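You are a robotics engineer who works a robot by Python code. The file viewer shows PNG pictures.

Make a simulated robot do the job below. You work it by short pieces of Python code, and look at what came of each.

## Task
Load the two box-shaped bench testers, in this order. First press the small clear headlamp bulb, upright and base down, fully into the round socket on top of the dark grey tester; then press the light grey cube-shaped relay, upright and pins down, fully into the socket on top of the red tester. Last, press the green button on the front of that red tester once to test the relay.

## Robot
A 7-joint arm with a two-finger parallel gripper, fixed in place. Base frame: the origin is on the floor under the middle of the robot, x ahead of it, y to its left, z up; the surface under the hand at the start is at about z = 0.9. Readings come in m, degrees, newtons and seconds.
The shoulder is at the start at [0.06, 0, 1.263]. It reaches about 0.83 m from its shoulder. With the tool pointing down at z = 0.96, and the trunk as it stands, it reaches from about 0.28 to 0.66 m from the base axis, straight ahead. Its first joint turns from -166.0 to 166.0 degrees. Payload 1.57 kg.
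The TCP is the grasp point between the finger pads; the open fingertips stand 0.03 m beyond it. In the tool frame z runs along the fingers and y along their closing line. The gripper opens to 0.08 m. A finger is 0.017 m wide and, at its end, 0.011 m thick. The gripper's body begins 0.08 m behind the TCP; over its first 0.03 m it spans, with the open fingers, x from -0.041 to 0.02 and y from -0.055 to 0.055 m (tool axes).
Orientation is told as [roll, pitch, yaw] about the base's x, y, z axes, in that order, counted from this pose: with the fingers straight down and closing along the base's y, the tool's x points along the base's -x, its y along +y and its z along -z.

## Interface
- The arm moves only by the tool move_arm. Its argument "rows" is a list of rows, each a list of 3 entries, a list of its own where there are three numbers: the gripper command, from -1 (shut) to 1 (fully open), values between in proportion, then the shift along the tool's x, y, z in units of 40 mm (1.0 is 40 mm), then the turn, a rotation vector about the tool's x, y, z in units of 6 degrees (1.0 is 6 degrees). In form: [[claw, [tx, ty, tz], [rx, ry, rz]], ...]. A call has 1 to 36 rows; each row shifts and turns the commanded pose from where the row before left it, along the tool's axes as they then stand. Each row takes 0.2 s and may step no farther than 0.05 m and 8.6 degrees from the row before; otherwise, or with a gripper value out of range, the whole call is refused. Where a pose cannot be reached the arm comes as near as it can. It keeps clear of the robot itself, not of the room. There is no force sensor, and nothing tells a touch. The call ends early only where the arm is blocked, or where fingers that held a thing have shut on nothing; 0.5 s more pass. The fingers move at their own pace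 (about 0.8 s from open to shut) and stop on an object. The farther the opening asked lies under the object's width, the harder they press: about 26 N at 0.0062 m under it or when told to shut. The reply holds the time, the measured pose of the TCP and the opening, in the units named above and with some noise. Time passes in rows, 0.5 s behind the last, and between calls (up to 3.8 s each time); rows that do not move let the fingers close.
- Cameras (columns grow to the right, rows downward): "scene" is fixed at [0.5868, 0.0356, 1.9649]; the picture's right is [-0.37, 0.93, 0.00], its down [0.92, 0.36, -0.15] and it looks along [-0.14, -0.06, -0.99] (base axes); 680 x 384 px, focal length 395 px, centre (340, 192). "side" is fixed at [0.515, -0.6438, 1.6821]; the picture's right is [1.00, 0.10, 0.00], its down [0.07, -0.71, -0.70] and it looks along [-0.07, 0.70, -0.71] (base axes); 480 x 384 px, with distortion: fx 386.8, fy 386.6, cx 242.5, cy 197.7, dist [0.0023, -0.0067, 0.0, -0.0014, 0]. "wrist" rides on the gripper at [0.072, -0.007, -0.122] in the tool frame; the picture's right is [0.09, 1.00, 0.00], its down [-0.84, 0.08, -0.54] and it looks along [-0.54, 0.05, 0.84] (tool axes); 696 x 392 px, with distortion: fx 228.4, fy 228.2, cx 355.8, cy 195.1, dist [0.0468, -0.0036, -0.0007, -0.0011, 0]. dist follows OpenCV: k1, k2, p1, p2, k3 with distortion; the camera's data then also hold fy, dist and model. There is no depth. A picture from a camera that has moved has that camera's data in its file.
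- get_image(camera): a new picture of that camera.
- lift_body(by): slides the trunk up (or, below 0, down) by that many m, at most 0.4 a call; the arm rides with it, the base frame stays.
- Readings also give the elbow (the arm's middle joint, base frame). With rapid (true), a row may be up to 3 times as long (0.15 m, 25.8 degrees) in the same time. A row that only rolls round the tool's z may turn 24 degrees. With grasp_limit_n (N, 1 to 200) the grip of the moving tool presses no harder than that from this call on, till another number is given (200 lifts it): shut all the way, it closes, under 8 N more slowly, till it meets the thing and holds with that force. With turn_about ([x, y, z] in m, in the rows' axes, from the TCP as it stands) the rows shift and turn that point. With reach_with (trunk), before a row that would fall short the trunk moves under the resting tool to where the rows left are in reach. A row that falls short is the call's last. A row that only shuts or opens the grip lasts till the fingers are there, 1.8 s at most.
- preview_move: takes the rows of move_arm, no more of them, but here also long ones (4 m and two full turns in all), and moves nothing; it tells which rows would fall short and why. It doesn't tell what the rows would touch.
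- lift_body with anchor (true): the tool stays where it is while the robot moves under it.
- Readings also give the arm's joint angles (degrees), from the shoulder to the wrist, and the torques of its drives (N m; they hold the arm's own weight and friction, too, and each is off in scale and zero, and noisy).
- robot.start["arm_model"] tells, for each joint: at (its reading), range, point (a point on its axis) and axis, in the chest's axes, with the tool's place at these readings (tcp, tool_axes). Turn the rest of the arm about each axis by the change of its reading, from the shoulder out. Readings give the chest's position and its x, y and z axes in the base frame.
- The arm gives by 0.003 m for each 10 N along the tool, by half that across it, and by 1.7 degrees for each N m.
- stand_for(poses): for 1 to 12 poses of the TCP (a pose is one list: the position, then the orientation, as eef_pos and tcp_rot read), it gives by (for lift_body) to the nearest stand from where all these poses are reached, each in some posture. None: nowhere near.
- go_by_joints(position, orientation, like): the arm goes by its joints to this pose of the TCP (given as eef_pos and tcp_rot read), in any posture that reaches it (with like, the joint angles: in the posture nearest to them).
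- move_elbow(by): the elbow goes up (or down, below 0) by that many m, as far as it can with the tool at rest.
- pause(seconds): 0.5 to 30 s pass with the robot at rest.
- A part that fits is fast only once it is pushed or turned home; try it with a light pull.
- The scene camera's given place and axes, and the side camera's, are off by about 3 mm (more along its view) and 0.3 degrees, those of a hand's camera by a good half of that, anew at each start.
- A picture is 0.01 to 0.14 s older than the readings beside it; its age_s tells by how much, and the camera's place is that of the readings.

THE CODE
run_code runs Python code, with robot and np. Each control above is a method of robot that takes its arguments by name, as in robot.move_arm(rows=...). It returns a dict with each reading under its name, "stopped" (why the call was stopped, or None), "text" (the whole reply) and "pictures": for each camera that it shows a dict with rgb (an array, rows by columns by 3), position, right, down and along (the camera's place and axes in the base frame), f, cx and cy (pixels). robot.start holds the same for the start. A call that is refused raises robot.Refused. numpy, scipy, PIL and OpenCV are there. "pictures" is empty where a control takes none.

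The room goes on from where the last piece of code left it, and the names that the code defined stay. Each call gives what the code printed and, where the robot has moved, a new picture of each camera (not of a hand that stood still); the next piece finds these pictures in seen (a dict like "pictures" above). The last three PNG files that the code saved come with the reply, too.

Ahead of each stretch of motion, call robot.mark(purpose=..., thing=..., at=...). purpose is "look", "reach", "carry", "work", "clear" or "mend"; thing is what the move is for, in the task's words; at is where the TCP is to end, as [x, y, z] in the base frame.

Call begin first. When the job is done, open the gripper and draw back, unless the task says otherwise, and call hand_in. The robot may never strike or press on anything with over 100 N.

Request:
begin()

```text
The code runs in /workdir/runs/start0.
t: 0.0
eef_pos: [0.4449, -0.2191, 1.224]
tcp_rot: [0.0, -0.1, 0.0]
finger_gap: 0.0799
joint angles: [72.0, 98.6, -65.6, 86.1, 97.6, -114.7, 17.6]
joint torques: [0.44, 10.9, 6.17, 0.51, -0.1, -0.09, -0.09]
elbow: [0.178, -0.2701, 1.3207]
trunk travel left (down, up): [-0.638, 0.352]
chest position: [0.0004, 0.0002, 1.2628]
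chest axes: [[1.0, 0.0, 0.0], [0.0, 1.0, 0.0], [0.0, 0.0, 1.0]]
at 0 s; pictures: scene, wrist, side
```

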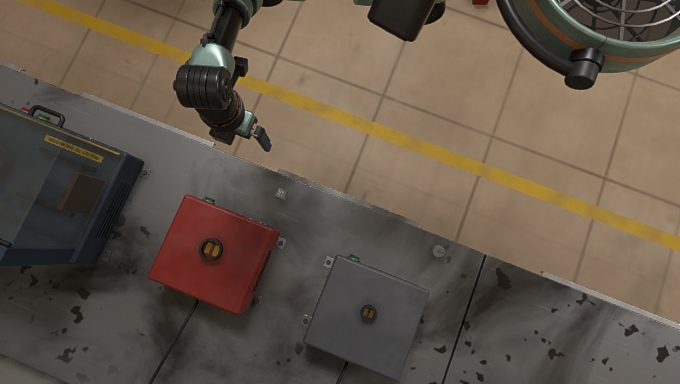

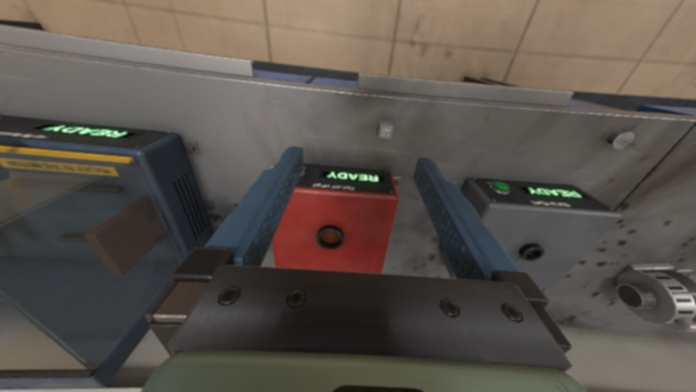

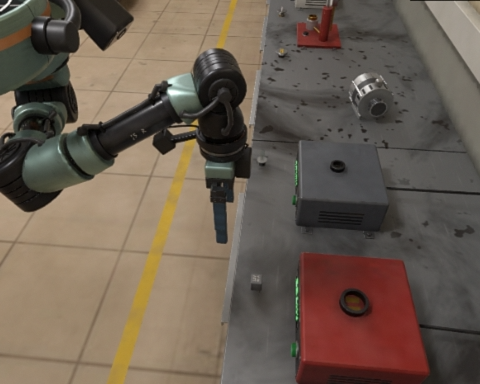

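```python
import numpy as np, cv2
from PIL import Image
S=robot.start
print(S.keys())
print(S['text'])
print(S['arm_model'])
for k,p in S['pictures'].items():
    print(k,{a:(b if a!='rgb' else b.shape) for a,b in p.items()})
def zoom(p,box,s,name):
    im=Image.fromarray(p['rgb'] if isinstance(p,dict) else p).crop(box)
    im=im.resize((im.width*s,im.height*s),Image.BICUBIC); im.save(name)
P=S['pictures']
zoom(P['scene'],(140,170,460,384),4,'a.png')
zoom(P['side'],(230,130,440,384),5,'b.png')
zoom(P['wrist'],(260,90,696,300),3,'c.png')
```

```text
dict_keys(['stopped', 'text', 't', 'eef_pos', 'tcp_rot', 'finger_gap', 'joint angles', 'joint torques', 'elbow', 'trunk travel left (down, up)', 'chest position', 'chest axes', 'pictures', 'arm_model'])
t: 0.0
eef_pos: [0.4449, -0.2191, 1.224]
tcp_rot: [0.0, -0.1, 0.0]
finger_gap: 0.0799
joint angles: [72.0, 98.6, -65.6, 86.1, 97.6, -114.7, 17.6]
joint torques: [0.44, 10.9, 6.17, 0.51, -0.1, -0.09, -0.09]
elbow: [0.178, -0.2701, 1.3207]
trunk travel left (down, up): [-0.638, 0.352]
chest position: [0.0004, 0.0002, 1.2628]
chest axes: [[1.0, 0.0, 0.0], [0.0, 1.0, 0.0], [0.0, 0.0, 1.0]]
{'at': [72.02, 98.56, -65.62, 86.07, 97.62, -114.65, 17.57], 'range': [[-164.0, 164.0], [-66.0, 124.0], [-147.0, 147.0], [2.0, 147.0], [-164.0, 164.0], [-115.0, 115.0], [-172.0, 172.0]], 'point': [[0.06, 0.0, 0.09], [0.06, 0.0, 0.0], [0.0875, -0.0847, 0.0134], [0.1772, -0.2719, 0.057], [0.2678, -0.2747, 0.1007], [0.4445, -0.2187, 0.1859], [0.4446, -0.2187, 0.1159]], 'axis': [[0.0, 0.0, -1.0], [-0.9512, -0.3087, 0.0], [0.3053, -0.9406, 0.1488], [-0.4346, 0.0015, 0.9006], [0.8663, 0.2743, 0.4175], [0.3019, -0.9534, -0.0001], [0.0004, 0.0002, -1.0]], 'slides': [False, False, False, False, False, False, False], 'tcp': [0.4446, -0.2187, -0.0391], 'tool_axes':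 [[-1.0, 0.0, -0.0004], [0.0, 1.0, 0.0002], [0.0004, 0.0002, -1.0]]}
scene {'position': array([0.5868, 0.0356, 1.9649]), 'right': array([-0.3667,  0.9303,  0.    ]), 'down': array([ 0.9194,  0.3624, -0.1529]), 'along': array([-0.1423, -0.0561, -0.9882]), 'f': 394.6, 'cx': 340.0, 'cy': 192.0, 'age_s': 0.101, 'rgb': (384, 680, 3)}
wrist {'position': array([ 0.372 , -0.2256,  1.3465]), 'right': array([-9.190e-02,  9.958e-01, -3.000e-04]), 'down': array([0.8371, 0.0775, 0.5416]), 'along': array([ 0.5393,  0.0495, -0.8406]), 'f': 228.4, 'cx': 355.8, 'cy': 195.1, 'fy': 228.2, 'dist': array([ 0.0468, -0.0036, -0.0007, -0.0011,  0.    ]), 'model': 'radial', 'age_s': 0.099, 'rgb': (392, 696, 3)}
side {'position': array([ 0.515 , -0.6438,  1.6821]), 'right': array([0.9954, 0.0958, 0.    ]), 'down': array([ 0.0682, -0.7081, -0.7028]), 'along': array([-0.0673,  0.6995, -0.7114]), 'f': 386.8, 'cx': 242.5, 'cy': 197.7, 'fy': 386.6, 'dist': array([ 0.0023, -0.0067,  0.    , -0.0014,  0.    ]), 'model': 'radial', 'age_s': 0.087, 'rgb': (384, 480, 3)}
at 0 s; pictures: a.png, b.png, c.png
```

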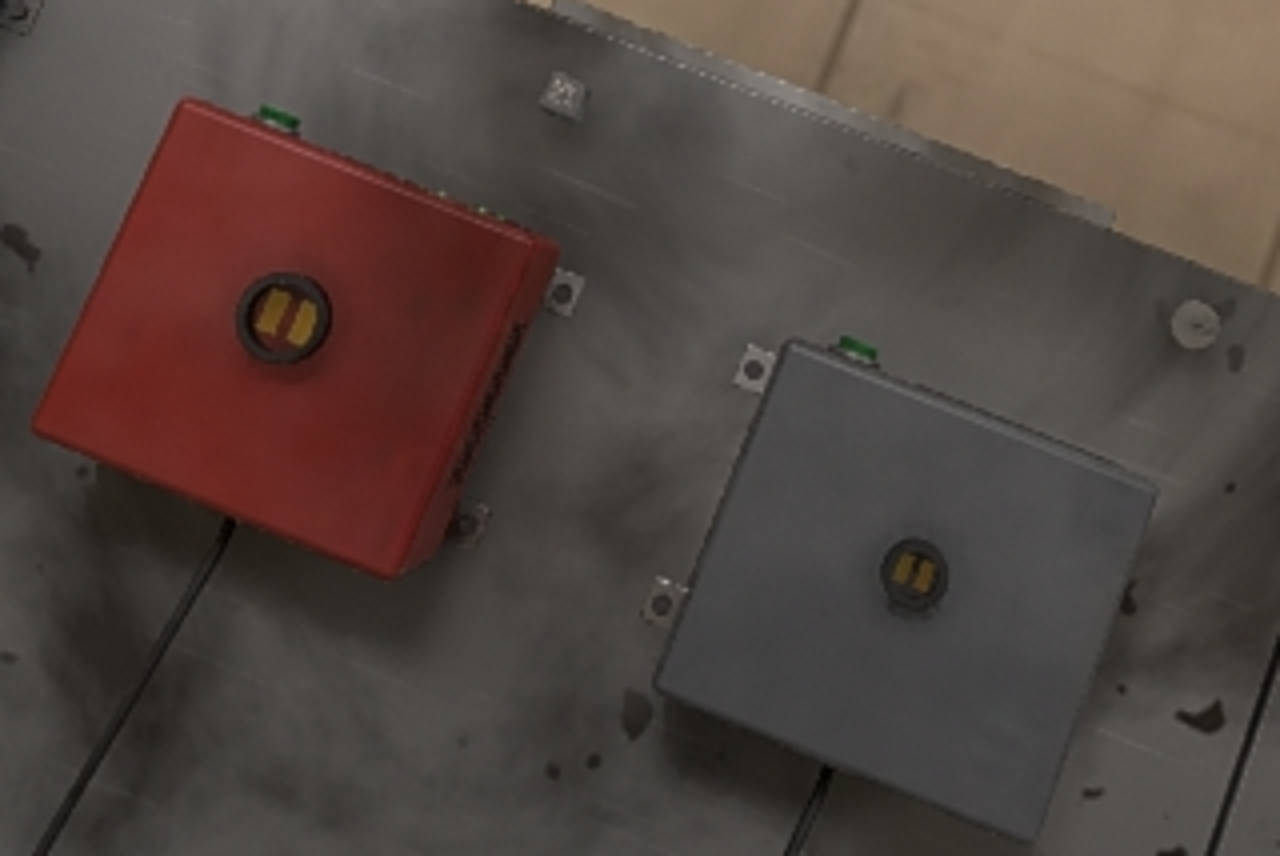

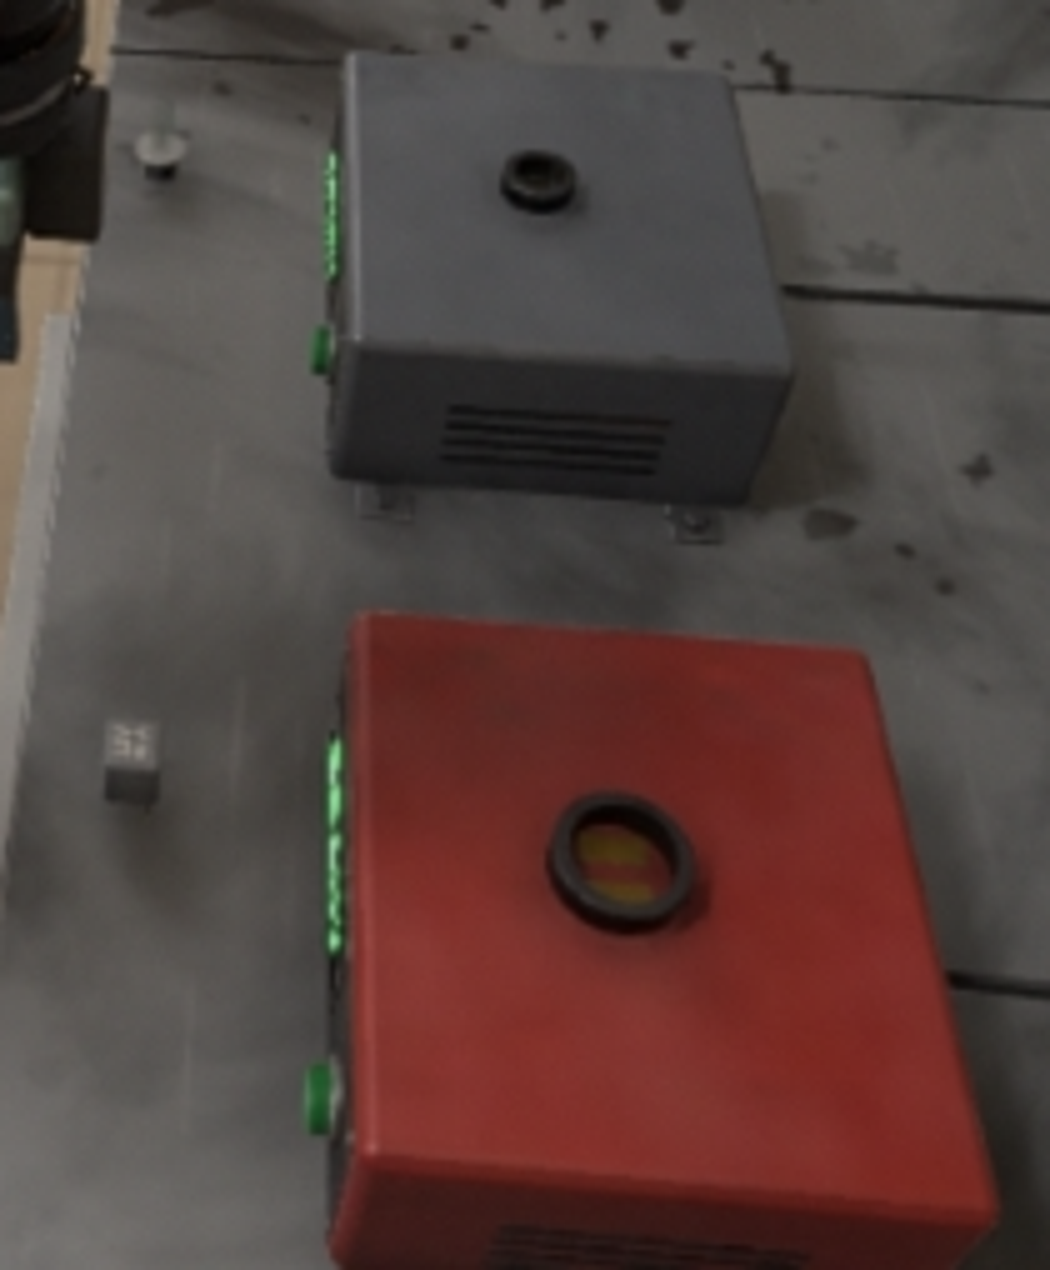

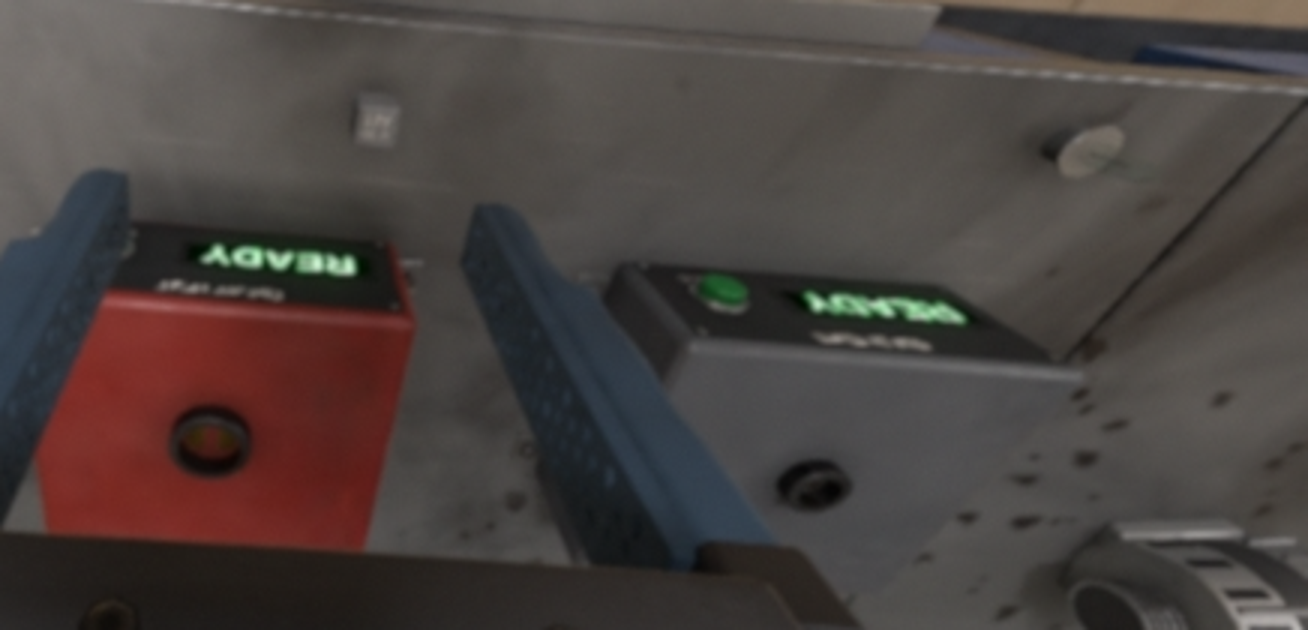

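```python
from scipy.spatial.transform import Rotation as Rot
def grab(cam,n=8):
    ims=[]
    for i in range(n):
        r=robot.get_image(camera=cam)
        p=r['pictures'][cam]
        ims.append(p['rgb'].astype(float))
    p=dict(p); p['avg']=np.mean(ims,0); p['rgb']=np.clip(p['avg']+.5,0,255).astype(np.uint8)
    return p
def Kd(p):
    K=np.array([[p['f'],0,p['cx']],[0,p.get('fy',p['f']),p['cy']],[0,0,1.]])
    return K,np.array(p.get('dist',np.zeros(5)),float)
def Rc(p): return np.array([p['right'],p['down'],p['along']],float)
def ray(p,uv):
    K,d=Kd(p)
    x=cv2.undistortPoints(np.array([[uv]],float),K,d)[0,0]
    v=Rc(p).T@np.array([x[0],x[1],1]); return np.array(p['position'],float),v/np.linalg.norm(v)
def proj(p,X):
    K,d=Kd(p); X=np.atleast_2d(np.array(X,float))
    Xc=(X-p['position'])@Rc(p).T
    return cv2.projectPoints(Xc,np.zeros(3),np.zeros(3),K,d)[0][:,0]
def onz(p,uv,z):
    o,v=ray(p,uv); return o+v*(z-o[2])/v[2]
def tri(obs):
    A=np.zeros((3,3));b=np.zeros(3)
    for p,uv in obs:
        o,v=ray(p,uv); M=np.eye(3)-np.outer(v,v);A+=M;b+=M@o
    X=np.linalg.solve(A,b)
    return X,[np.round(proj(p,X)[0]-uv,1) for p,uv in obs]
def crop(p,c,h,s,gain=1.0,pts=None,grid=True):
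    a=p['avg'] if 'avg' in p else p['rgb'].astype(float)
    x0,y0=int(c[0]-h),int(c[1]-h)
    a=np.pad(a,((100,100),(100,100),(0,0)))[y0+100:y0+100+2*h,x0+100:x0+100+2*h]
    a=cv2.resize(a.astype(np.float32),None,fx=s,fy=s,interpolation=cv2.INTER_CUBIC)
    a=np.ascontiguousarray(np.clip(a*gain,0,255).astype(np.uint8))
    st=5 if h<=20 else (10 if h<=50 else 20)
    if grid:
      for x in range(x0,x0+2*h):
        if x%st==0:
            X=int((x-x0+.5)*s); cv2.line(a,(X,0),(X,8),(255,255,0),1); cv2.putText(a,str(x),(X-12,20),0,.38,(255,255,0),1)
      for y in range(y0,y0+2*h):
        if y%st==0:
            Y=int((y-y0+.5)*s); cv2.line(a,(0,Y),(8,Y),(255,255,0),1); cv2.putText(a,str(y),(10,Y+4),0,.38,(255,255,0),1)
    if pts is not None:
        for q in pts:
            cv2.circle(a,(int(round((q[0]-x0+.5)*s-.5)),int(round((q[1]-y0+.5)*s-.5))),1,(0,255,255),-1)
    return a
def save(ims,name,cols=3):
    ims=list(ims)
    while len(ims)%cols: ims.append(np.zeros_like(ims[0]))
    Image.fromarray(np.vstack([np.hstack(ims[i:i+cols]) for i in range(0,len(ims),cols)])).save(name)
np.set_printoptions(precision=4,suppress=True)
sc0,si0,w0=grab('scene'),grab('side'),grab('wrist')
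print(robot.get_image(camera='side')['text'])
save([crop(sc0,(438,251),16,14,1.6),crop(si0,(262,158),16,14,1.6),crop(w0,(624,140),16,14,1.6),
      crop(sc0,(281,194),16,14,1.6),crop(si0,(256,282),16,14,1.6),crop(w0,(385,130),16,14,1.6)],'a.png')
save([crop(sc0,(368,314),20,12,1.6),crop(si0,(338,166),20,12,1.6),crop(w0,(531,252),20,12,1.6),
      crop(sc0,(211,250),20,12,1.6),crop(si0,(354,302),20,12,1.6),crop(w0,(330,237),20,12,1.6)],'b.png')
```

```text
taken
at 0 s; pictures: a.png, b.png
```

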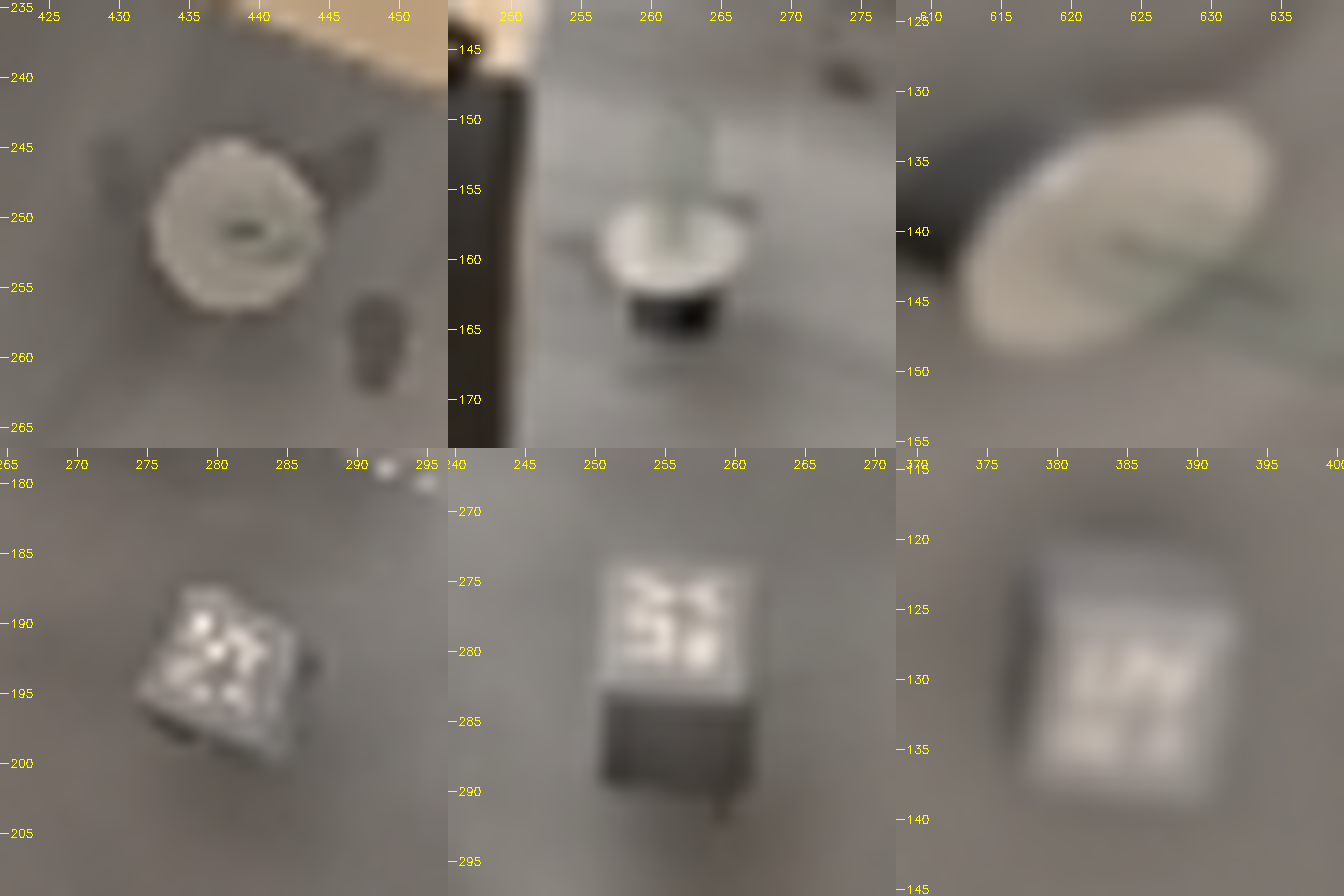

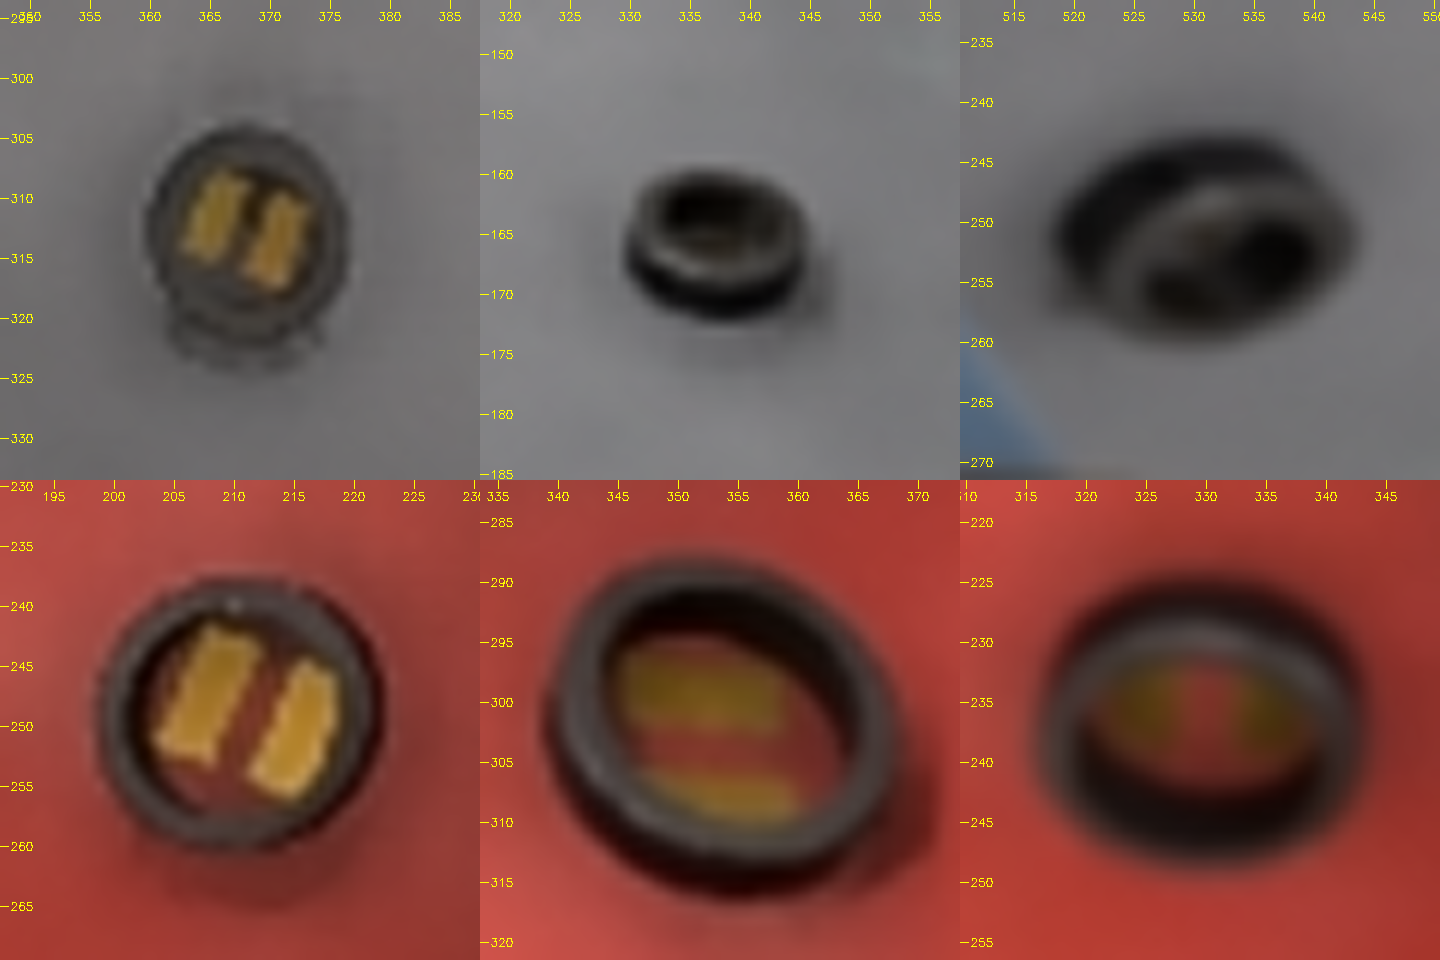

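```python
pts={
'flange':((438.4,250.7),(261.7,159.0),(623.4,140.3)),
'relaytop':((280.3,193.3),(255.9,278.3),(385.3,131.3)),
'gsock':((368.1,313.2),(337.3,164.2),(533.0,253.5)),
'rsock':((210.0,249.0),(354.0,300.4),(329.5,239.0)),
}
for k,v in pts.items():
    print(k,tri(list(zip((sc0,si0,w0),v))), tri(list(zip((sc0,si0),v[:2]))))
save([crop(sc0,(200,205),24,10,1.6),crop(si0,(296,355),24,10,1.6),crop(w0,(390,185),24,10,1.6),
      crop(sc0,(345,262),24,10,1.6),crop(si0,(300,210),24,10,1.6),crop(w0,(485,195),24,10,1.6)],'a.png')
save([crop(sc0,(275,238),24,10,1.6),crop(si0,(305,255),24,10,1.6),crop(w0,(630,142),24,10,1.6),
      crop(sc0,(420,290),24,10,1.6),crop(si0,(300,145),24,10,1.6),crop(w0,(610,210),24,10,1.6)],'b.png')
```

```text
flange (array([0.4842, 0.274 , 0.9231]), [array([ 0.9, -0.7]), array([-0.5,  0. ]), array([-2.7,  2. ])]) (array([0.4864, 0.2721, 0.9245]), [array([ 0.1, -0.2]), array([0.2, 0.1])])
relaytop (array([ 0.4974, -0.164 ,  0.9393]), [array([ 1.5, -0.4]), array([-0.7,  0.3]), array([-1.8,  2.3])]) (array([ 0.4997, -0.1663,  0.9442]), [array([ 0.1, -0.2]), array([0.3, 0.1])])
gsock (array([0.6873, 0.1491, 1.0235]), [array([ 1.7, -0.8]), array([-0.3,  0.3]), array([-2. ,  1.6])]) (array([0.6886, 0.1458, 1.0273]), [array([ 0.3, -0.6]), array([0.6, 0.1])])
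rsock (array([ 0.689 , -0.2499,  1.0224]), [array([ 1.8, -0.1]), array([-0.4,  0.9]), array([-1.3,  1.6])]) (array([ 0.6891, -0.2517,  1.0286]), [array([ 0.2, -0.3]), array([0.5, 0.1])])
at 0 s; pictures: a.png, b.png
```

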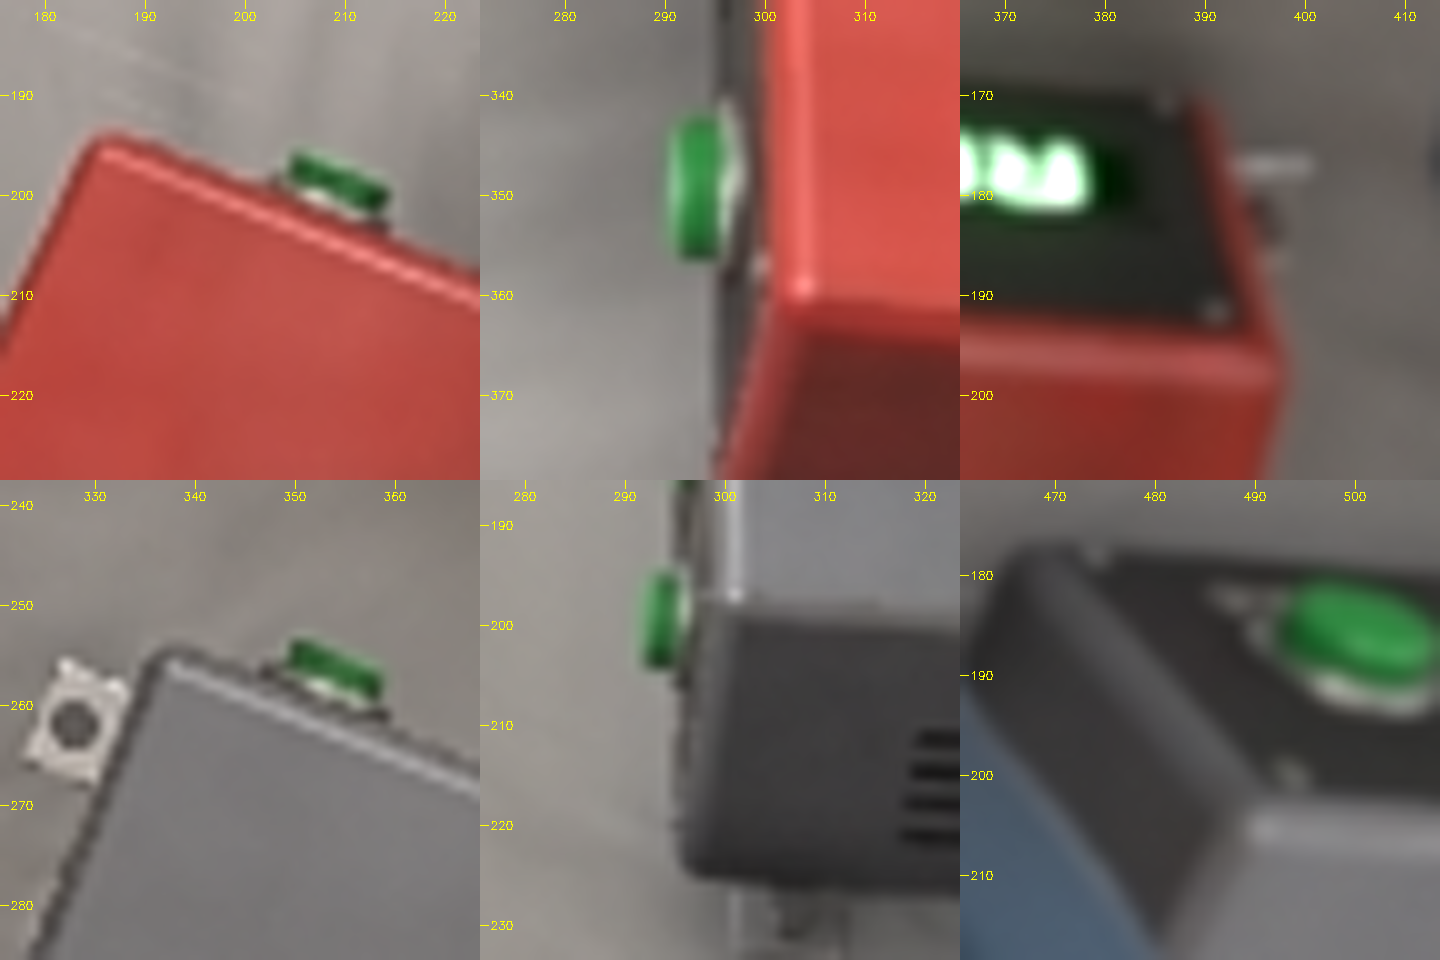

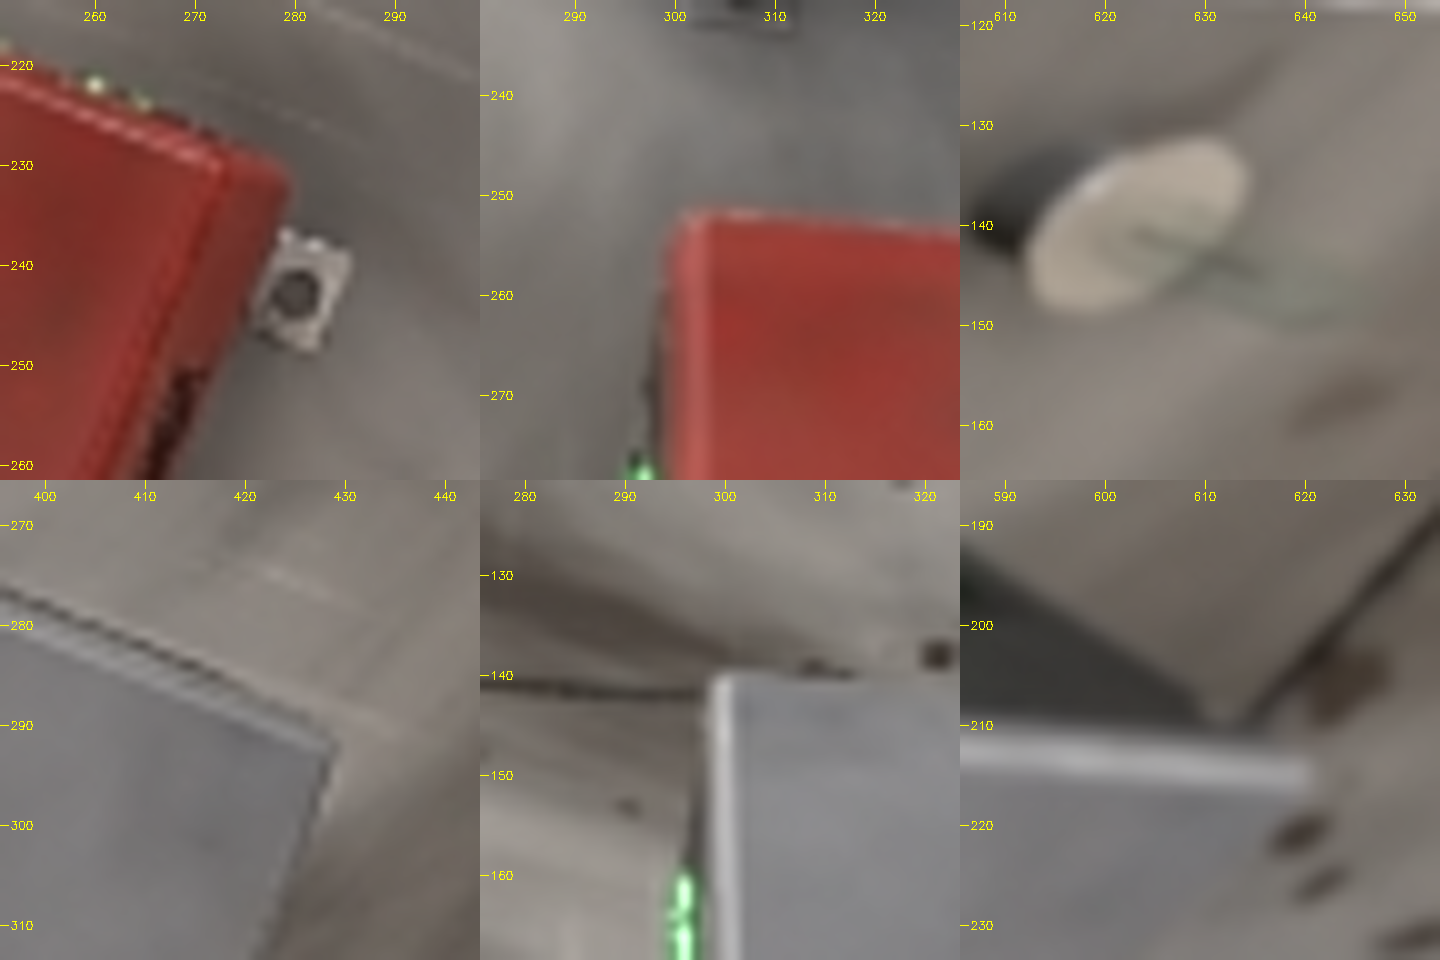

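```python
print('rbtn',tri([(sc0,(209.6,198.3)),(si0,(292.5,349.4))]))
print('gbtn',tri([(sc0,(354.3,256.2)),(si0,(293.0,199.4)),(w0,(501.5,185))]))
print('g corner',tri([(sc0,(337.4,256)),(si0,(301,197)),(w0,(490.5,205.3))]))
print('r corner',tri([(sc0,(185.5,195.7)),(si0,(304,359.2))]))
print('r corner2',tri([(sc0,(272,229.7)),(si0,(302.3,252.5)),(w0,(396,197.5))]))
poses=[[0.485,0.273,0.955,0,0,0],[0.485,0.273,1.10,0,0,0],[0.688,0.148,1.11,0,0,0],[0.688,0.148,1.05,0,0,0],
[0.498,-0.165,0.955,0,0,0],[0.498,-0.165,1.1,0,0,0],[0.689,-0.25,1.11,0,0,0],[0.689,-0.25,1.05,0,0,0]]
print(robot.stand_for(poses=poses)['text'])
for p in poses: print(p,robot.stand_for(poses=[p])['text'])
R0=np.diag([-1.,1,-1])
def Rof(rpy): return Rot.from_euler('xyz',rpy,degrees=True).as_matrix()@R0
def rpyof(R): return Rot.from_matrix(R@R0.T).as_euler('xyz',degrees=True)
def mkrows(p0,Ra,seq):
    rows=[];p=np.array(p0,float);R=Ra
    for g,q,Rq in seq:
        d=R.T@(np.array(q)-p)/0.04
        rv=Rot.from_matrix(R.T@Rq).as_rotvec(degrees=True)/6
        rows.append([float(g),[float(x) for x in d],[float(x) for x in rv]]);p=np.array(q,float);R=Rq
    return rows
rows=mkrows(S['eef_pos'],Rof([0,0,0]),[(0,p[:3],Rof(p[3:])) for p in [poses[1]]+poses[:4]+[poses[2],poses[5]]+poses[4:]])
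r=robot.preview_move(rows=rows);print(r)
```

```text
rbtn (array([ 0.5799, -0.3269,  0.9611]), [array([ 0.1, -0.1]), array([0.2, 0.1])])
gbtn (array([0.5776, 0.0749, 0.9568]), [array([ 1.5, -0.8]), array([-0.5,  0.2]), array([-2.2,  2. ])])
g corner (array([0.593 , 0.035 , 1.0074]), [array([ 1.4, -0.6]), array([-0.4,  0.2]), array([-1.9,  1.7])])
r corner (array([ 0.5955, -0.3652,  1.0134]), [array([ 0.2, -0.3]), array([0.5, 0.1])])
r corner2 (array([ 0.5933, -0.135 ,  1.0067]), [array([ 1.5, -0.2]), array([-0.9,  0.9]), array([-1.1,  2.2])])
by: None
[0.485, 0.273, 0.955, 0, 0, 0] by: -0.1
[0.485, 0.273, 1.1, 0, 0, 0] by: 0.0
[0.688, 0.148, 1.11, 0, 0, 0] by: None
[0.688, 0.148, 1.05, 0, 0, 0] by: None
[0.498, -0.165, 0.955, 0, 0, 0] by: 0.0
[0.498, -0.165, 1.1, 0, 0, 0] by: 0.0
[0.689, -0.25, 1.11, 0, 0, 0] by: None
[0.689, -0.25, 1.05, 0, 0, 0] by: None
{'stopped': None, 'text': 'would fall short: row 4, 5, 6, 7, 10, 11 (row 4: the arm is stretched; short by 0.07 m and 0.0 degrees; no clear posture reaches the last pose from here; with reach_with the robot looks for a place from which the rows are in reach)', 'would fall short': 'row 4, 5, 6, 7, 10, 11 (row 4: the arm is stretched; short by 0.07 m and 0.0 degrees; no clear posture reaches the last pose from here; with reach_with the robot looks for a place from which the rows are in reach)', 'pictures': {}}
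at 0 s; pictures: scene, wrist, side
```

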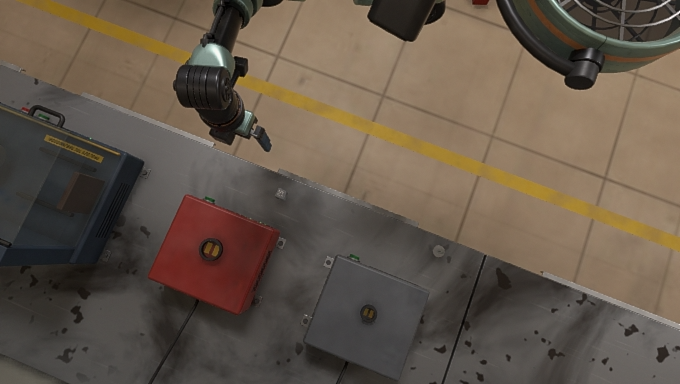

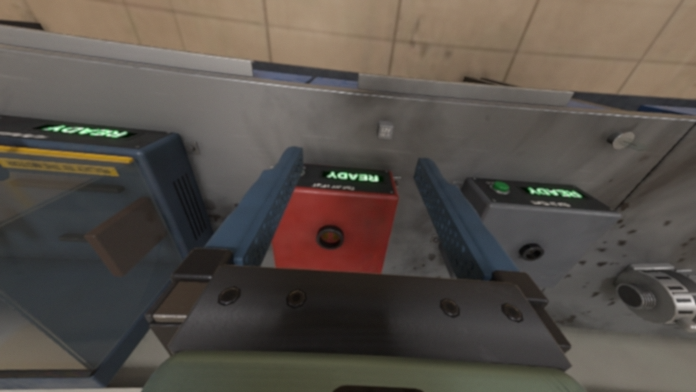

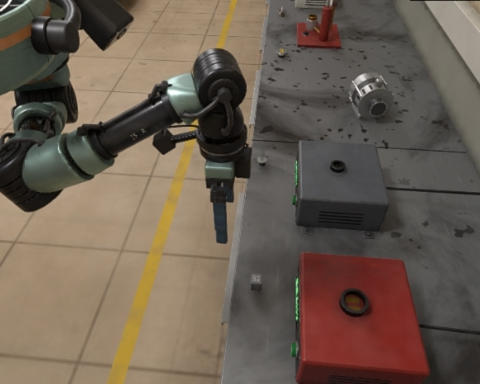

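```python
ps=[]
for i in range(6):
    r=robot.get_image(camera='wrist'); p=r['pictures']['wrist']; ps.append(np.r_[p['position'],p['along']])
print(r.keys()); print(np.array(ps))
for t in (25,30,35):
    poses=[[0.477,0.268,0.955,0,-t,20],[0.477,0.268,1.10,0,-t,20],[0.68,0.146,1.11,0,-t,13],[0.68,0.146,1.05,0,-t,13],
    [0.49,-0.165,0.955,0,-t,3],[0.49,-0.165,1.1,0,-t,3],[0.68,-0.25,1.11,0,-t,0],[0.68,-0.25,1.05,0,-t,0],[0.56,-0.325,0.975,0,-45,0]]
    print(t,robot.stand_for(poses=poses)['text'])
save([crop(si0,(221,215),40,6,1.8),crop(w0,(285,180),40,6,1.8,pts=proj(w0,S['eef_pos']+np.array([[-.0085,-.04,-.03],[.0085,-.04,-.03],[-.0085,-.051,-.03],[-.0085,-.04,0],[.0085,-.04,0]]))),
 crop(w0,(440,190),40,6,1.8,pts=proj(w0,S['eef_pos']+np.array([[-.0085,.04,-.03],[.0085,.04,-.03],[-.0085,.051,-.03],[-.0085,.04,0],[.0085,.04,0]])))],'a.png')
zoom(si0,(0,0,480,384),3,'b.png')
```

```text
dict_keys(['stopped', 'text', 'taken', 'pictures'])
[[ 0.372  -0.2256  1.3465  0.5393  0.0495 -0.8406]
 [ 0.372  -0.2256  1.3465  0.5393  0.0495 -0.8406]
 [ 0.372  -0.2256  1.3465  0.5393  0.0495 -0.8406]
 [ 0.372  -0.2256  1.3465  0.5393  0.0495 -0.8406]
 [ 0.372  -0.2256  1.3465  0.5393  0.0495 -0.8406]
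 [ 0.372  -0.2256  1.3465  0.5393  0.0495 -0.8406]]
25 by: None
30 by: 0.0
35 by: 0.0
at 0 s; pictures: scene, wrist, side, a.png, b.png
```

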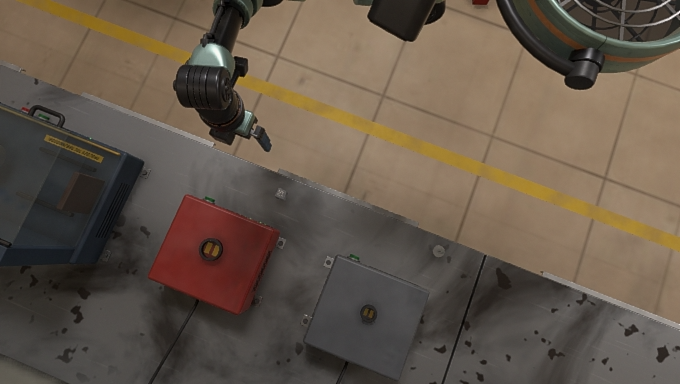

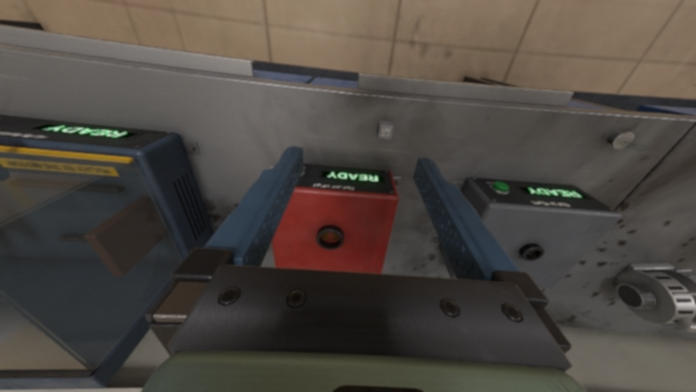

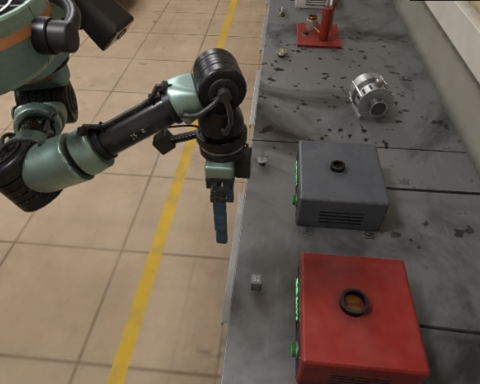

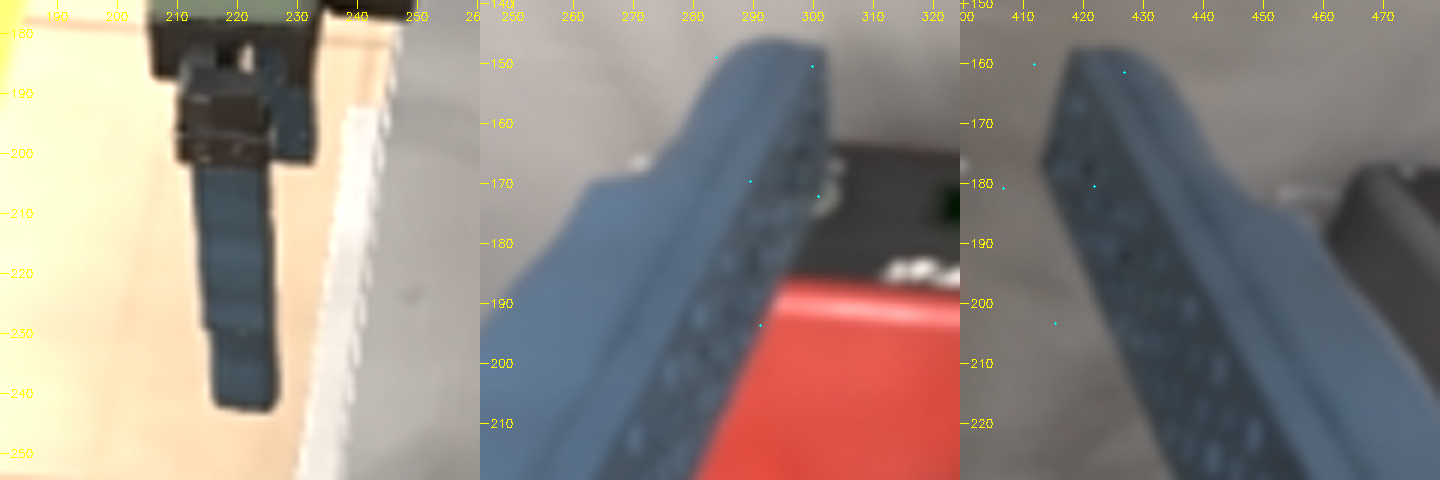

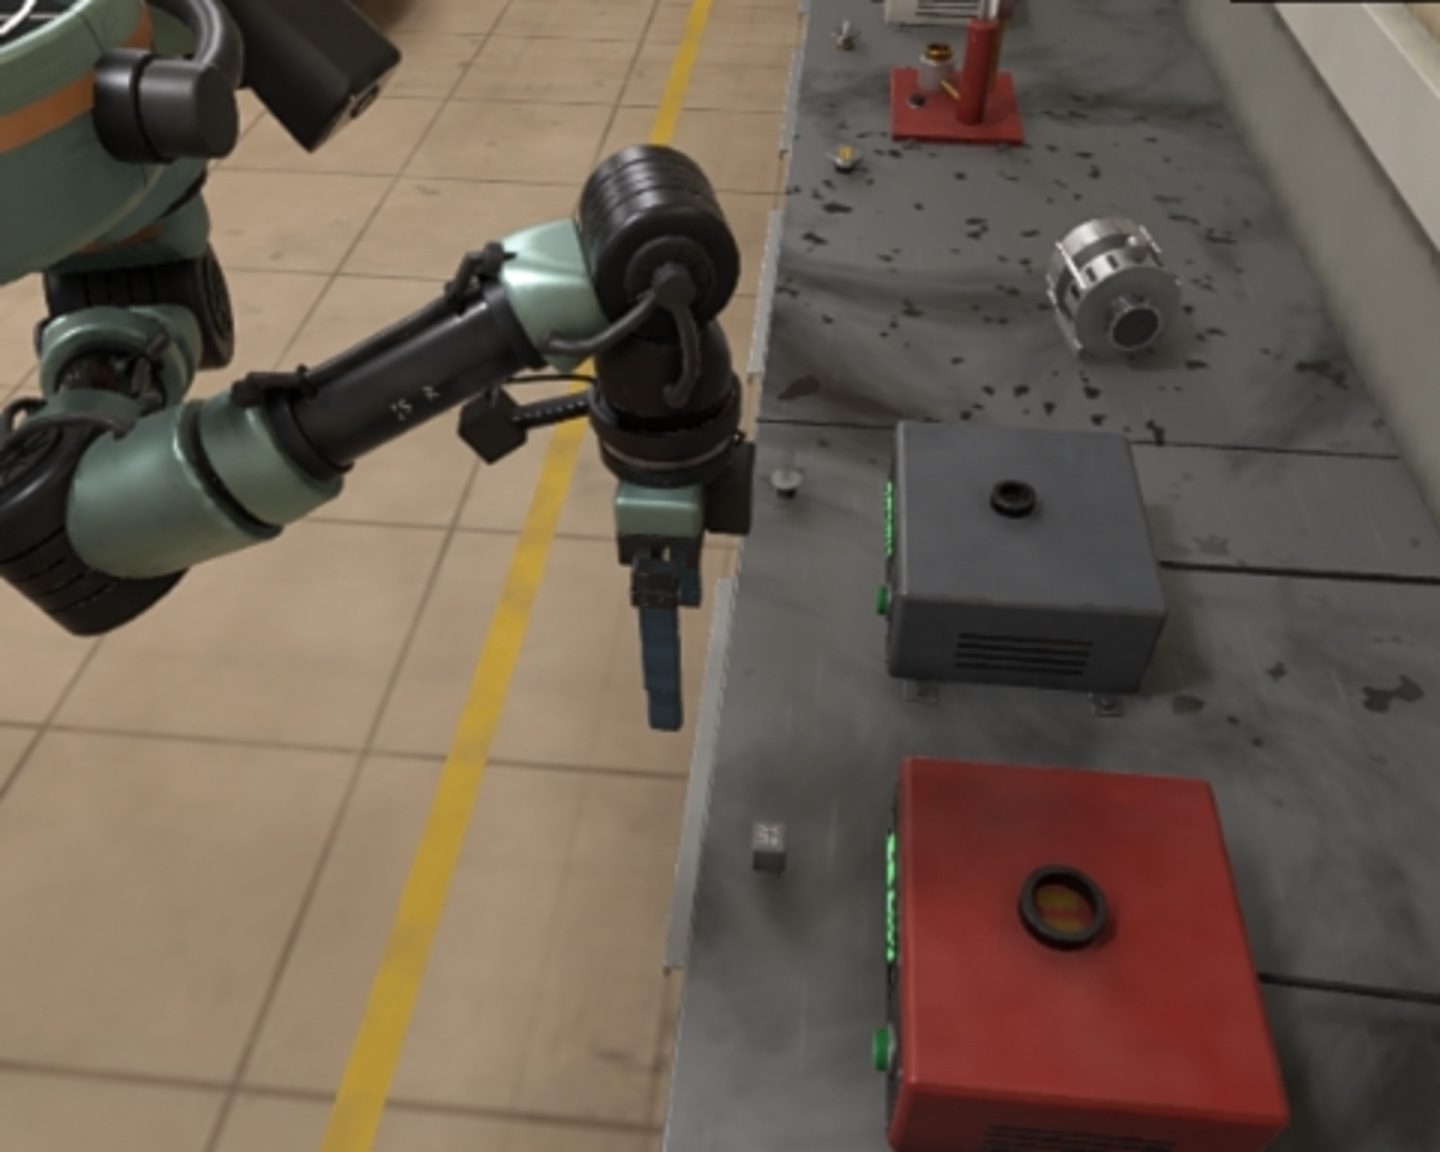

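```python
from scipy.special import comb
AM=S['arm_model']
def fk(q,chest):
    R=np.eye(3);t=np.zeros(3);ax=[];pt=[]
    for i in range(7):
        a=R@np.array(AM['axis'][i]);p=R@np.array(AM['point'][i])+t
        ax.append(a);pt.append(p+chest)
        Q=Rot.from_rotvec(a/np.linalg.norm(a)*np.radians(q[i]-AM['at'][i])).as_matrix()
        R=Q@R;t=Q@(t-p)+p
    return R@np.array(AM['tcp'])+t+chest,R@np.array(AM['tool_axes']).T,np.array(ax),np.array(pt)
cmd={'p':np.array([0.4447,-0.2189,1.2238]),'R':Rof([0,0,0]),'g':1.0}
LOG=[]
def curve(ctrl,R1,g1,n=None,vmax=0.042,p0=None,Ra=None,g0=None,rfrac=1.0):
    p0=cmd['p'] if p0 is None else p0; Ra=cmd['R'] if Ra is None else Ra; g0=cmd['g'] if g0 is None else g0
    C=np.array([p0]+[np.array(c,float) for c in ctrl]);m=len(C)-1
    u=np.linspace(0,1,400);B=sum(np.outer(comb(m,i)*u**i*(1-u)**(m-i),C[i]) for i in range(m+1))
    s=np.r_[0,np.cumsum(np.linalg.norm(np.diff(B,axis=0),axis=1))]+u*1e-9
    rv=Rot.from_matrix(Ra.T@R1).as_rotvec()
    def prof(n):
        k=np.arange(n)+.5;ra=min(3.5,n/2)
        v=np.sin(np.pi/2*np.minimum(1,np.minimum(k,n-k)/ra));return np.cumsum(v)/v.sum()
    if n is None:
        n=2
        while np.diff(np.r_[0,prof(n)]).max()*max(s[-1]/vmax,np.degrees(np.linalg.norm(rv))/rfrac/7)>1:n+=1
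    out=[]
    for f in prof(n):
        q=np.array([np.interp(f*s[-1],s,B[:,j]) for j in range(3)]);fr=min(1,f/rfrac)
        out.append((g0+(g1-g0)*fr,q,Ra@Rot.from_rotvec(rv*fr).as_matrix()))
    return out
def show(r):
    print(r['text']); 
    print('meas-cmd mm',(np.array(r['eef_pos'])-cmd['p'])*1000,'rot',np.array(r['tcp_rot'])-rpyof(cmd['R']),'stopped',r['stopped'])
def run(seq,**kw):
    rows=mkrows(cmd['p'],cmd['R'],seq)
    for w in rows: w[0]=float(np.clip(w[0],-1,1))
    r=robot.move_arm(rows=rows,**kw)
    cmd['g'],cmd['p'],cmd['R']=seq[-1][0],np.array(seq[-1][1]),seq[-1][2]
    LOG.append((dict(cmd),r)); show(r); return r
def prev(seq): print(robot.preview_move(rows=mkrows(cmd['p'],cmd['R'],seq))['text'])
CORNER=np.array([0.0085,0,0.03])
Rb=Rof([0,-35,15])
gb=np.array([0.484,0.272,0.926])-Rb@CORNER
pre=gb-0.06*Rb[:,2]
print(gb,pre)
seq=curve([[0.42,0.0,1.20],pre-0.12*Rb[:,2]+[0.03,-0.02,0],pre],Rb,0.15,rfrac=0.85)
print(len(seq)); prev(seq)
sb=np.array([0.687,0.147,1.03])-Rb@CORNER
Rr=Rof([0,-35,2])
gr=np.array([0.494,-0.165,0.92])-Rr@CORNER; sr=np.array([0.685,-0.251,1.03])-Rr@CORNER
up=np.array([0,0,1.])
prev(seq+[(0,gb,Rb),(0,gb+.14*up,Rb),(0,sb+.04*up,Rb),(0,sb,Rb),(0,sb-.08*Rb[:,2],Rb),(0,gr+.1*up,Rr),(0,gr,Rr),(0,gr+.14*up,Rr),(0,sr+.04*up,Rr),(0,sr,Rr)])
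```

```text
[0.4741 0.2693 0.9554] [0.4409 0.2604 1.0046]
16
every row is in reach
every row is in reach
at 0 s; pictures: scene, wrist, side
```

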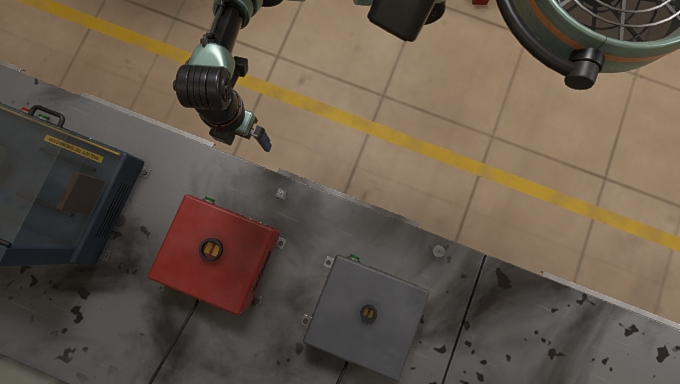

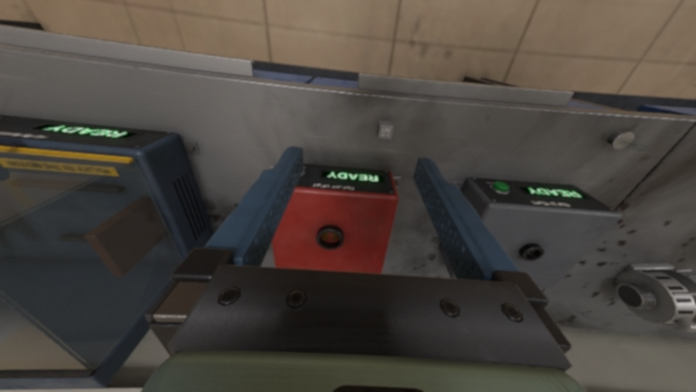

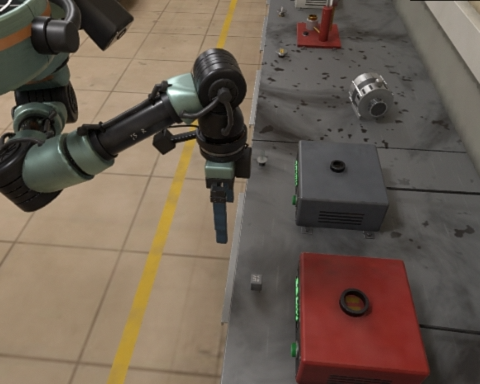

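```python
print(tri([(sc0,(369,19)),(si0,(103,50))]),tri([(sc0,(412,41)),(si0,(133,18))]))
for g,q,R in seq: print(round(g,2),q,q-0.225*R[:,2],rpyof(R).round(0))
```

```text
(array([ 0.2333, -0.0548,  1.4016]), [array([ 0.4, -2.1]), array([1.8, 0.9])]) (array([0.2623, 0.0211, 1.4266]), [array([-0.1,  0.2]), array([-0.2, -0.1])])
0.98 [ 0.4437 -0.21    1.2228] [ 0.441  -0.2103  1.4478] [ 0. -1.  0.]
0.94 [ 0.441  -0.1851  1.2195] [ 0.4309 -0.1865  1.4443] [ 0. -3.  1.]
0.87 [ 0.4372 -0.1492  1.2138] [ 0.4165 -0.1523  1.4378] [ 1. -5.  2.]
0.8 [ 0.4333 -0.1095  1.206 ] [ 0.4008 -0.1148  1.4286] [ 1. -8.  3.]
0.72 [ 0.4297 -0.0702  1.1968] [ 0.3856 -0.0779  1.4173] [  1. -11.   5.]
0.65 [ 0.4265 -0.0312  1.1861] [ 0.371  -0.0415  1.4039] [  1. -14.   6.]
0.57 [0.4237 0.0074 1.1739] [ 0.3571 -0.0058  1.3884] [  1. -18.   7.]
0.5 [0.4215 0.0455 1.1601] [0.344  0.0292 1.3707] [  1. -21.   8.]
0.43 [0.42   0.0829 1.1447] [0.3318 0.0634 1.3508] [  1. -24.  10.]
0.35 [0.4193 0.1196 1.1273] [0.3208 0.0966 1.3283] [  1. -27.  11.]
0.28 [0.4197 0.1551 1.1078] [0.3112 0.1284 1.3031] [  1. -30.  12.]
0.2 [0.4215 0.189  1.0856] [0.3035 0.1585 1.2747] [  0. -33.  14.]
0.15 [0.4254 0.2202 1.06  ] [0.3008 0.1868 1.2443] [  0. -35.  15.]
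0.15 [0.4316 0.2443 1.0333] [0.307  0.2109 1.2176] [  0. -35.  15.]
0.15 [0.4381 0.257  1.0125] [0.3134 0.2236 1.1968] [  0. -35.  15.]
0.15 [0.4409 0.2604 1.0046] [0.3162 0.227  1.1889] [  0. -35.  15.]
at 0 s; pictures: none, as the robot has not moved
```

```python
seq=curve([[0.47,-0.02,1.13],pre-0.08*Rb[:,2]+[0.03,-0.02,0],pre],Rb,0.15,rfrac=0.92)
print(min(np.linalg.norm(q-0.225*R[:,2]-np.array([0.26,np.clip(q[1],-.06,.06),1.40])) for g,q,R in seq))
t=robot.preview_move(rows=mkrows(cmd['p'],cmd['R'],seq))['text'];print(t)
if t.startswith('every'):
    robot.mark(purpose='reach',thing='small clear headlamp bulb',at=[float(x) for x in gb])
    r=run(seq)
    sc1,si1,w1=grab('scene'),grab('side'),grab('wrist')
    c=proj(w1,[0.484,0.272,0.925])[0]
    save([crop(w1,c+[0,20],70,8,1.5)],'a.png',1)
```

```text
0.13375991223806435
every row is in reach
t: 3.6
eef_pos: [0.4399, 0.2598, 1.0062]
tcp_rot: [0.0, -35.0, 14.8]
finger_gap: 0.045
joint angles: [18.5, 88.5, -102.5, 120.8, 46.8, -81.1, 94.4]
joint torques: [0.93, 8.66, 6.03, 1.66, -0.72, 0.0, -0.04]
elbow: [0.3566, -0.0651, 1.2451]
joints allow a turn about the tool's z of: [140.0, -130.0]
trunk travel left (down, up): [-0.638, 0.352]
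chest position: [0.0008, -0.0008, 1.2606]
chest axes: [[1.0, 0.0, 0.0], [0.0, 1.0, 0.0], [0.0, 0.0, 1.0]]
meas-cmd mm [-0.9626 -0.6414  1.6009] rot [ 0.  -0.  -0.2] stopped None
at 4 s; pictures: scene, wrist, side, a.png
```

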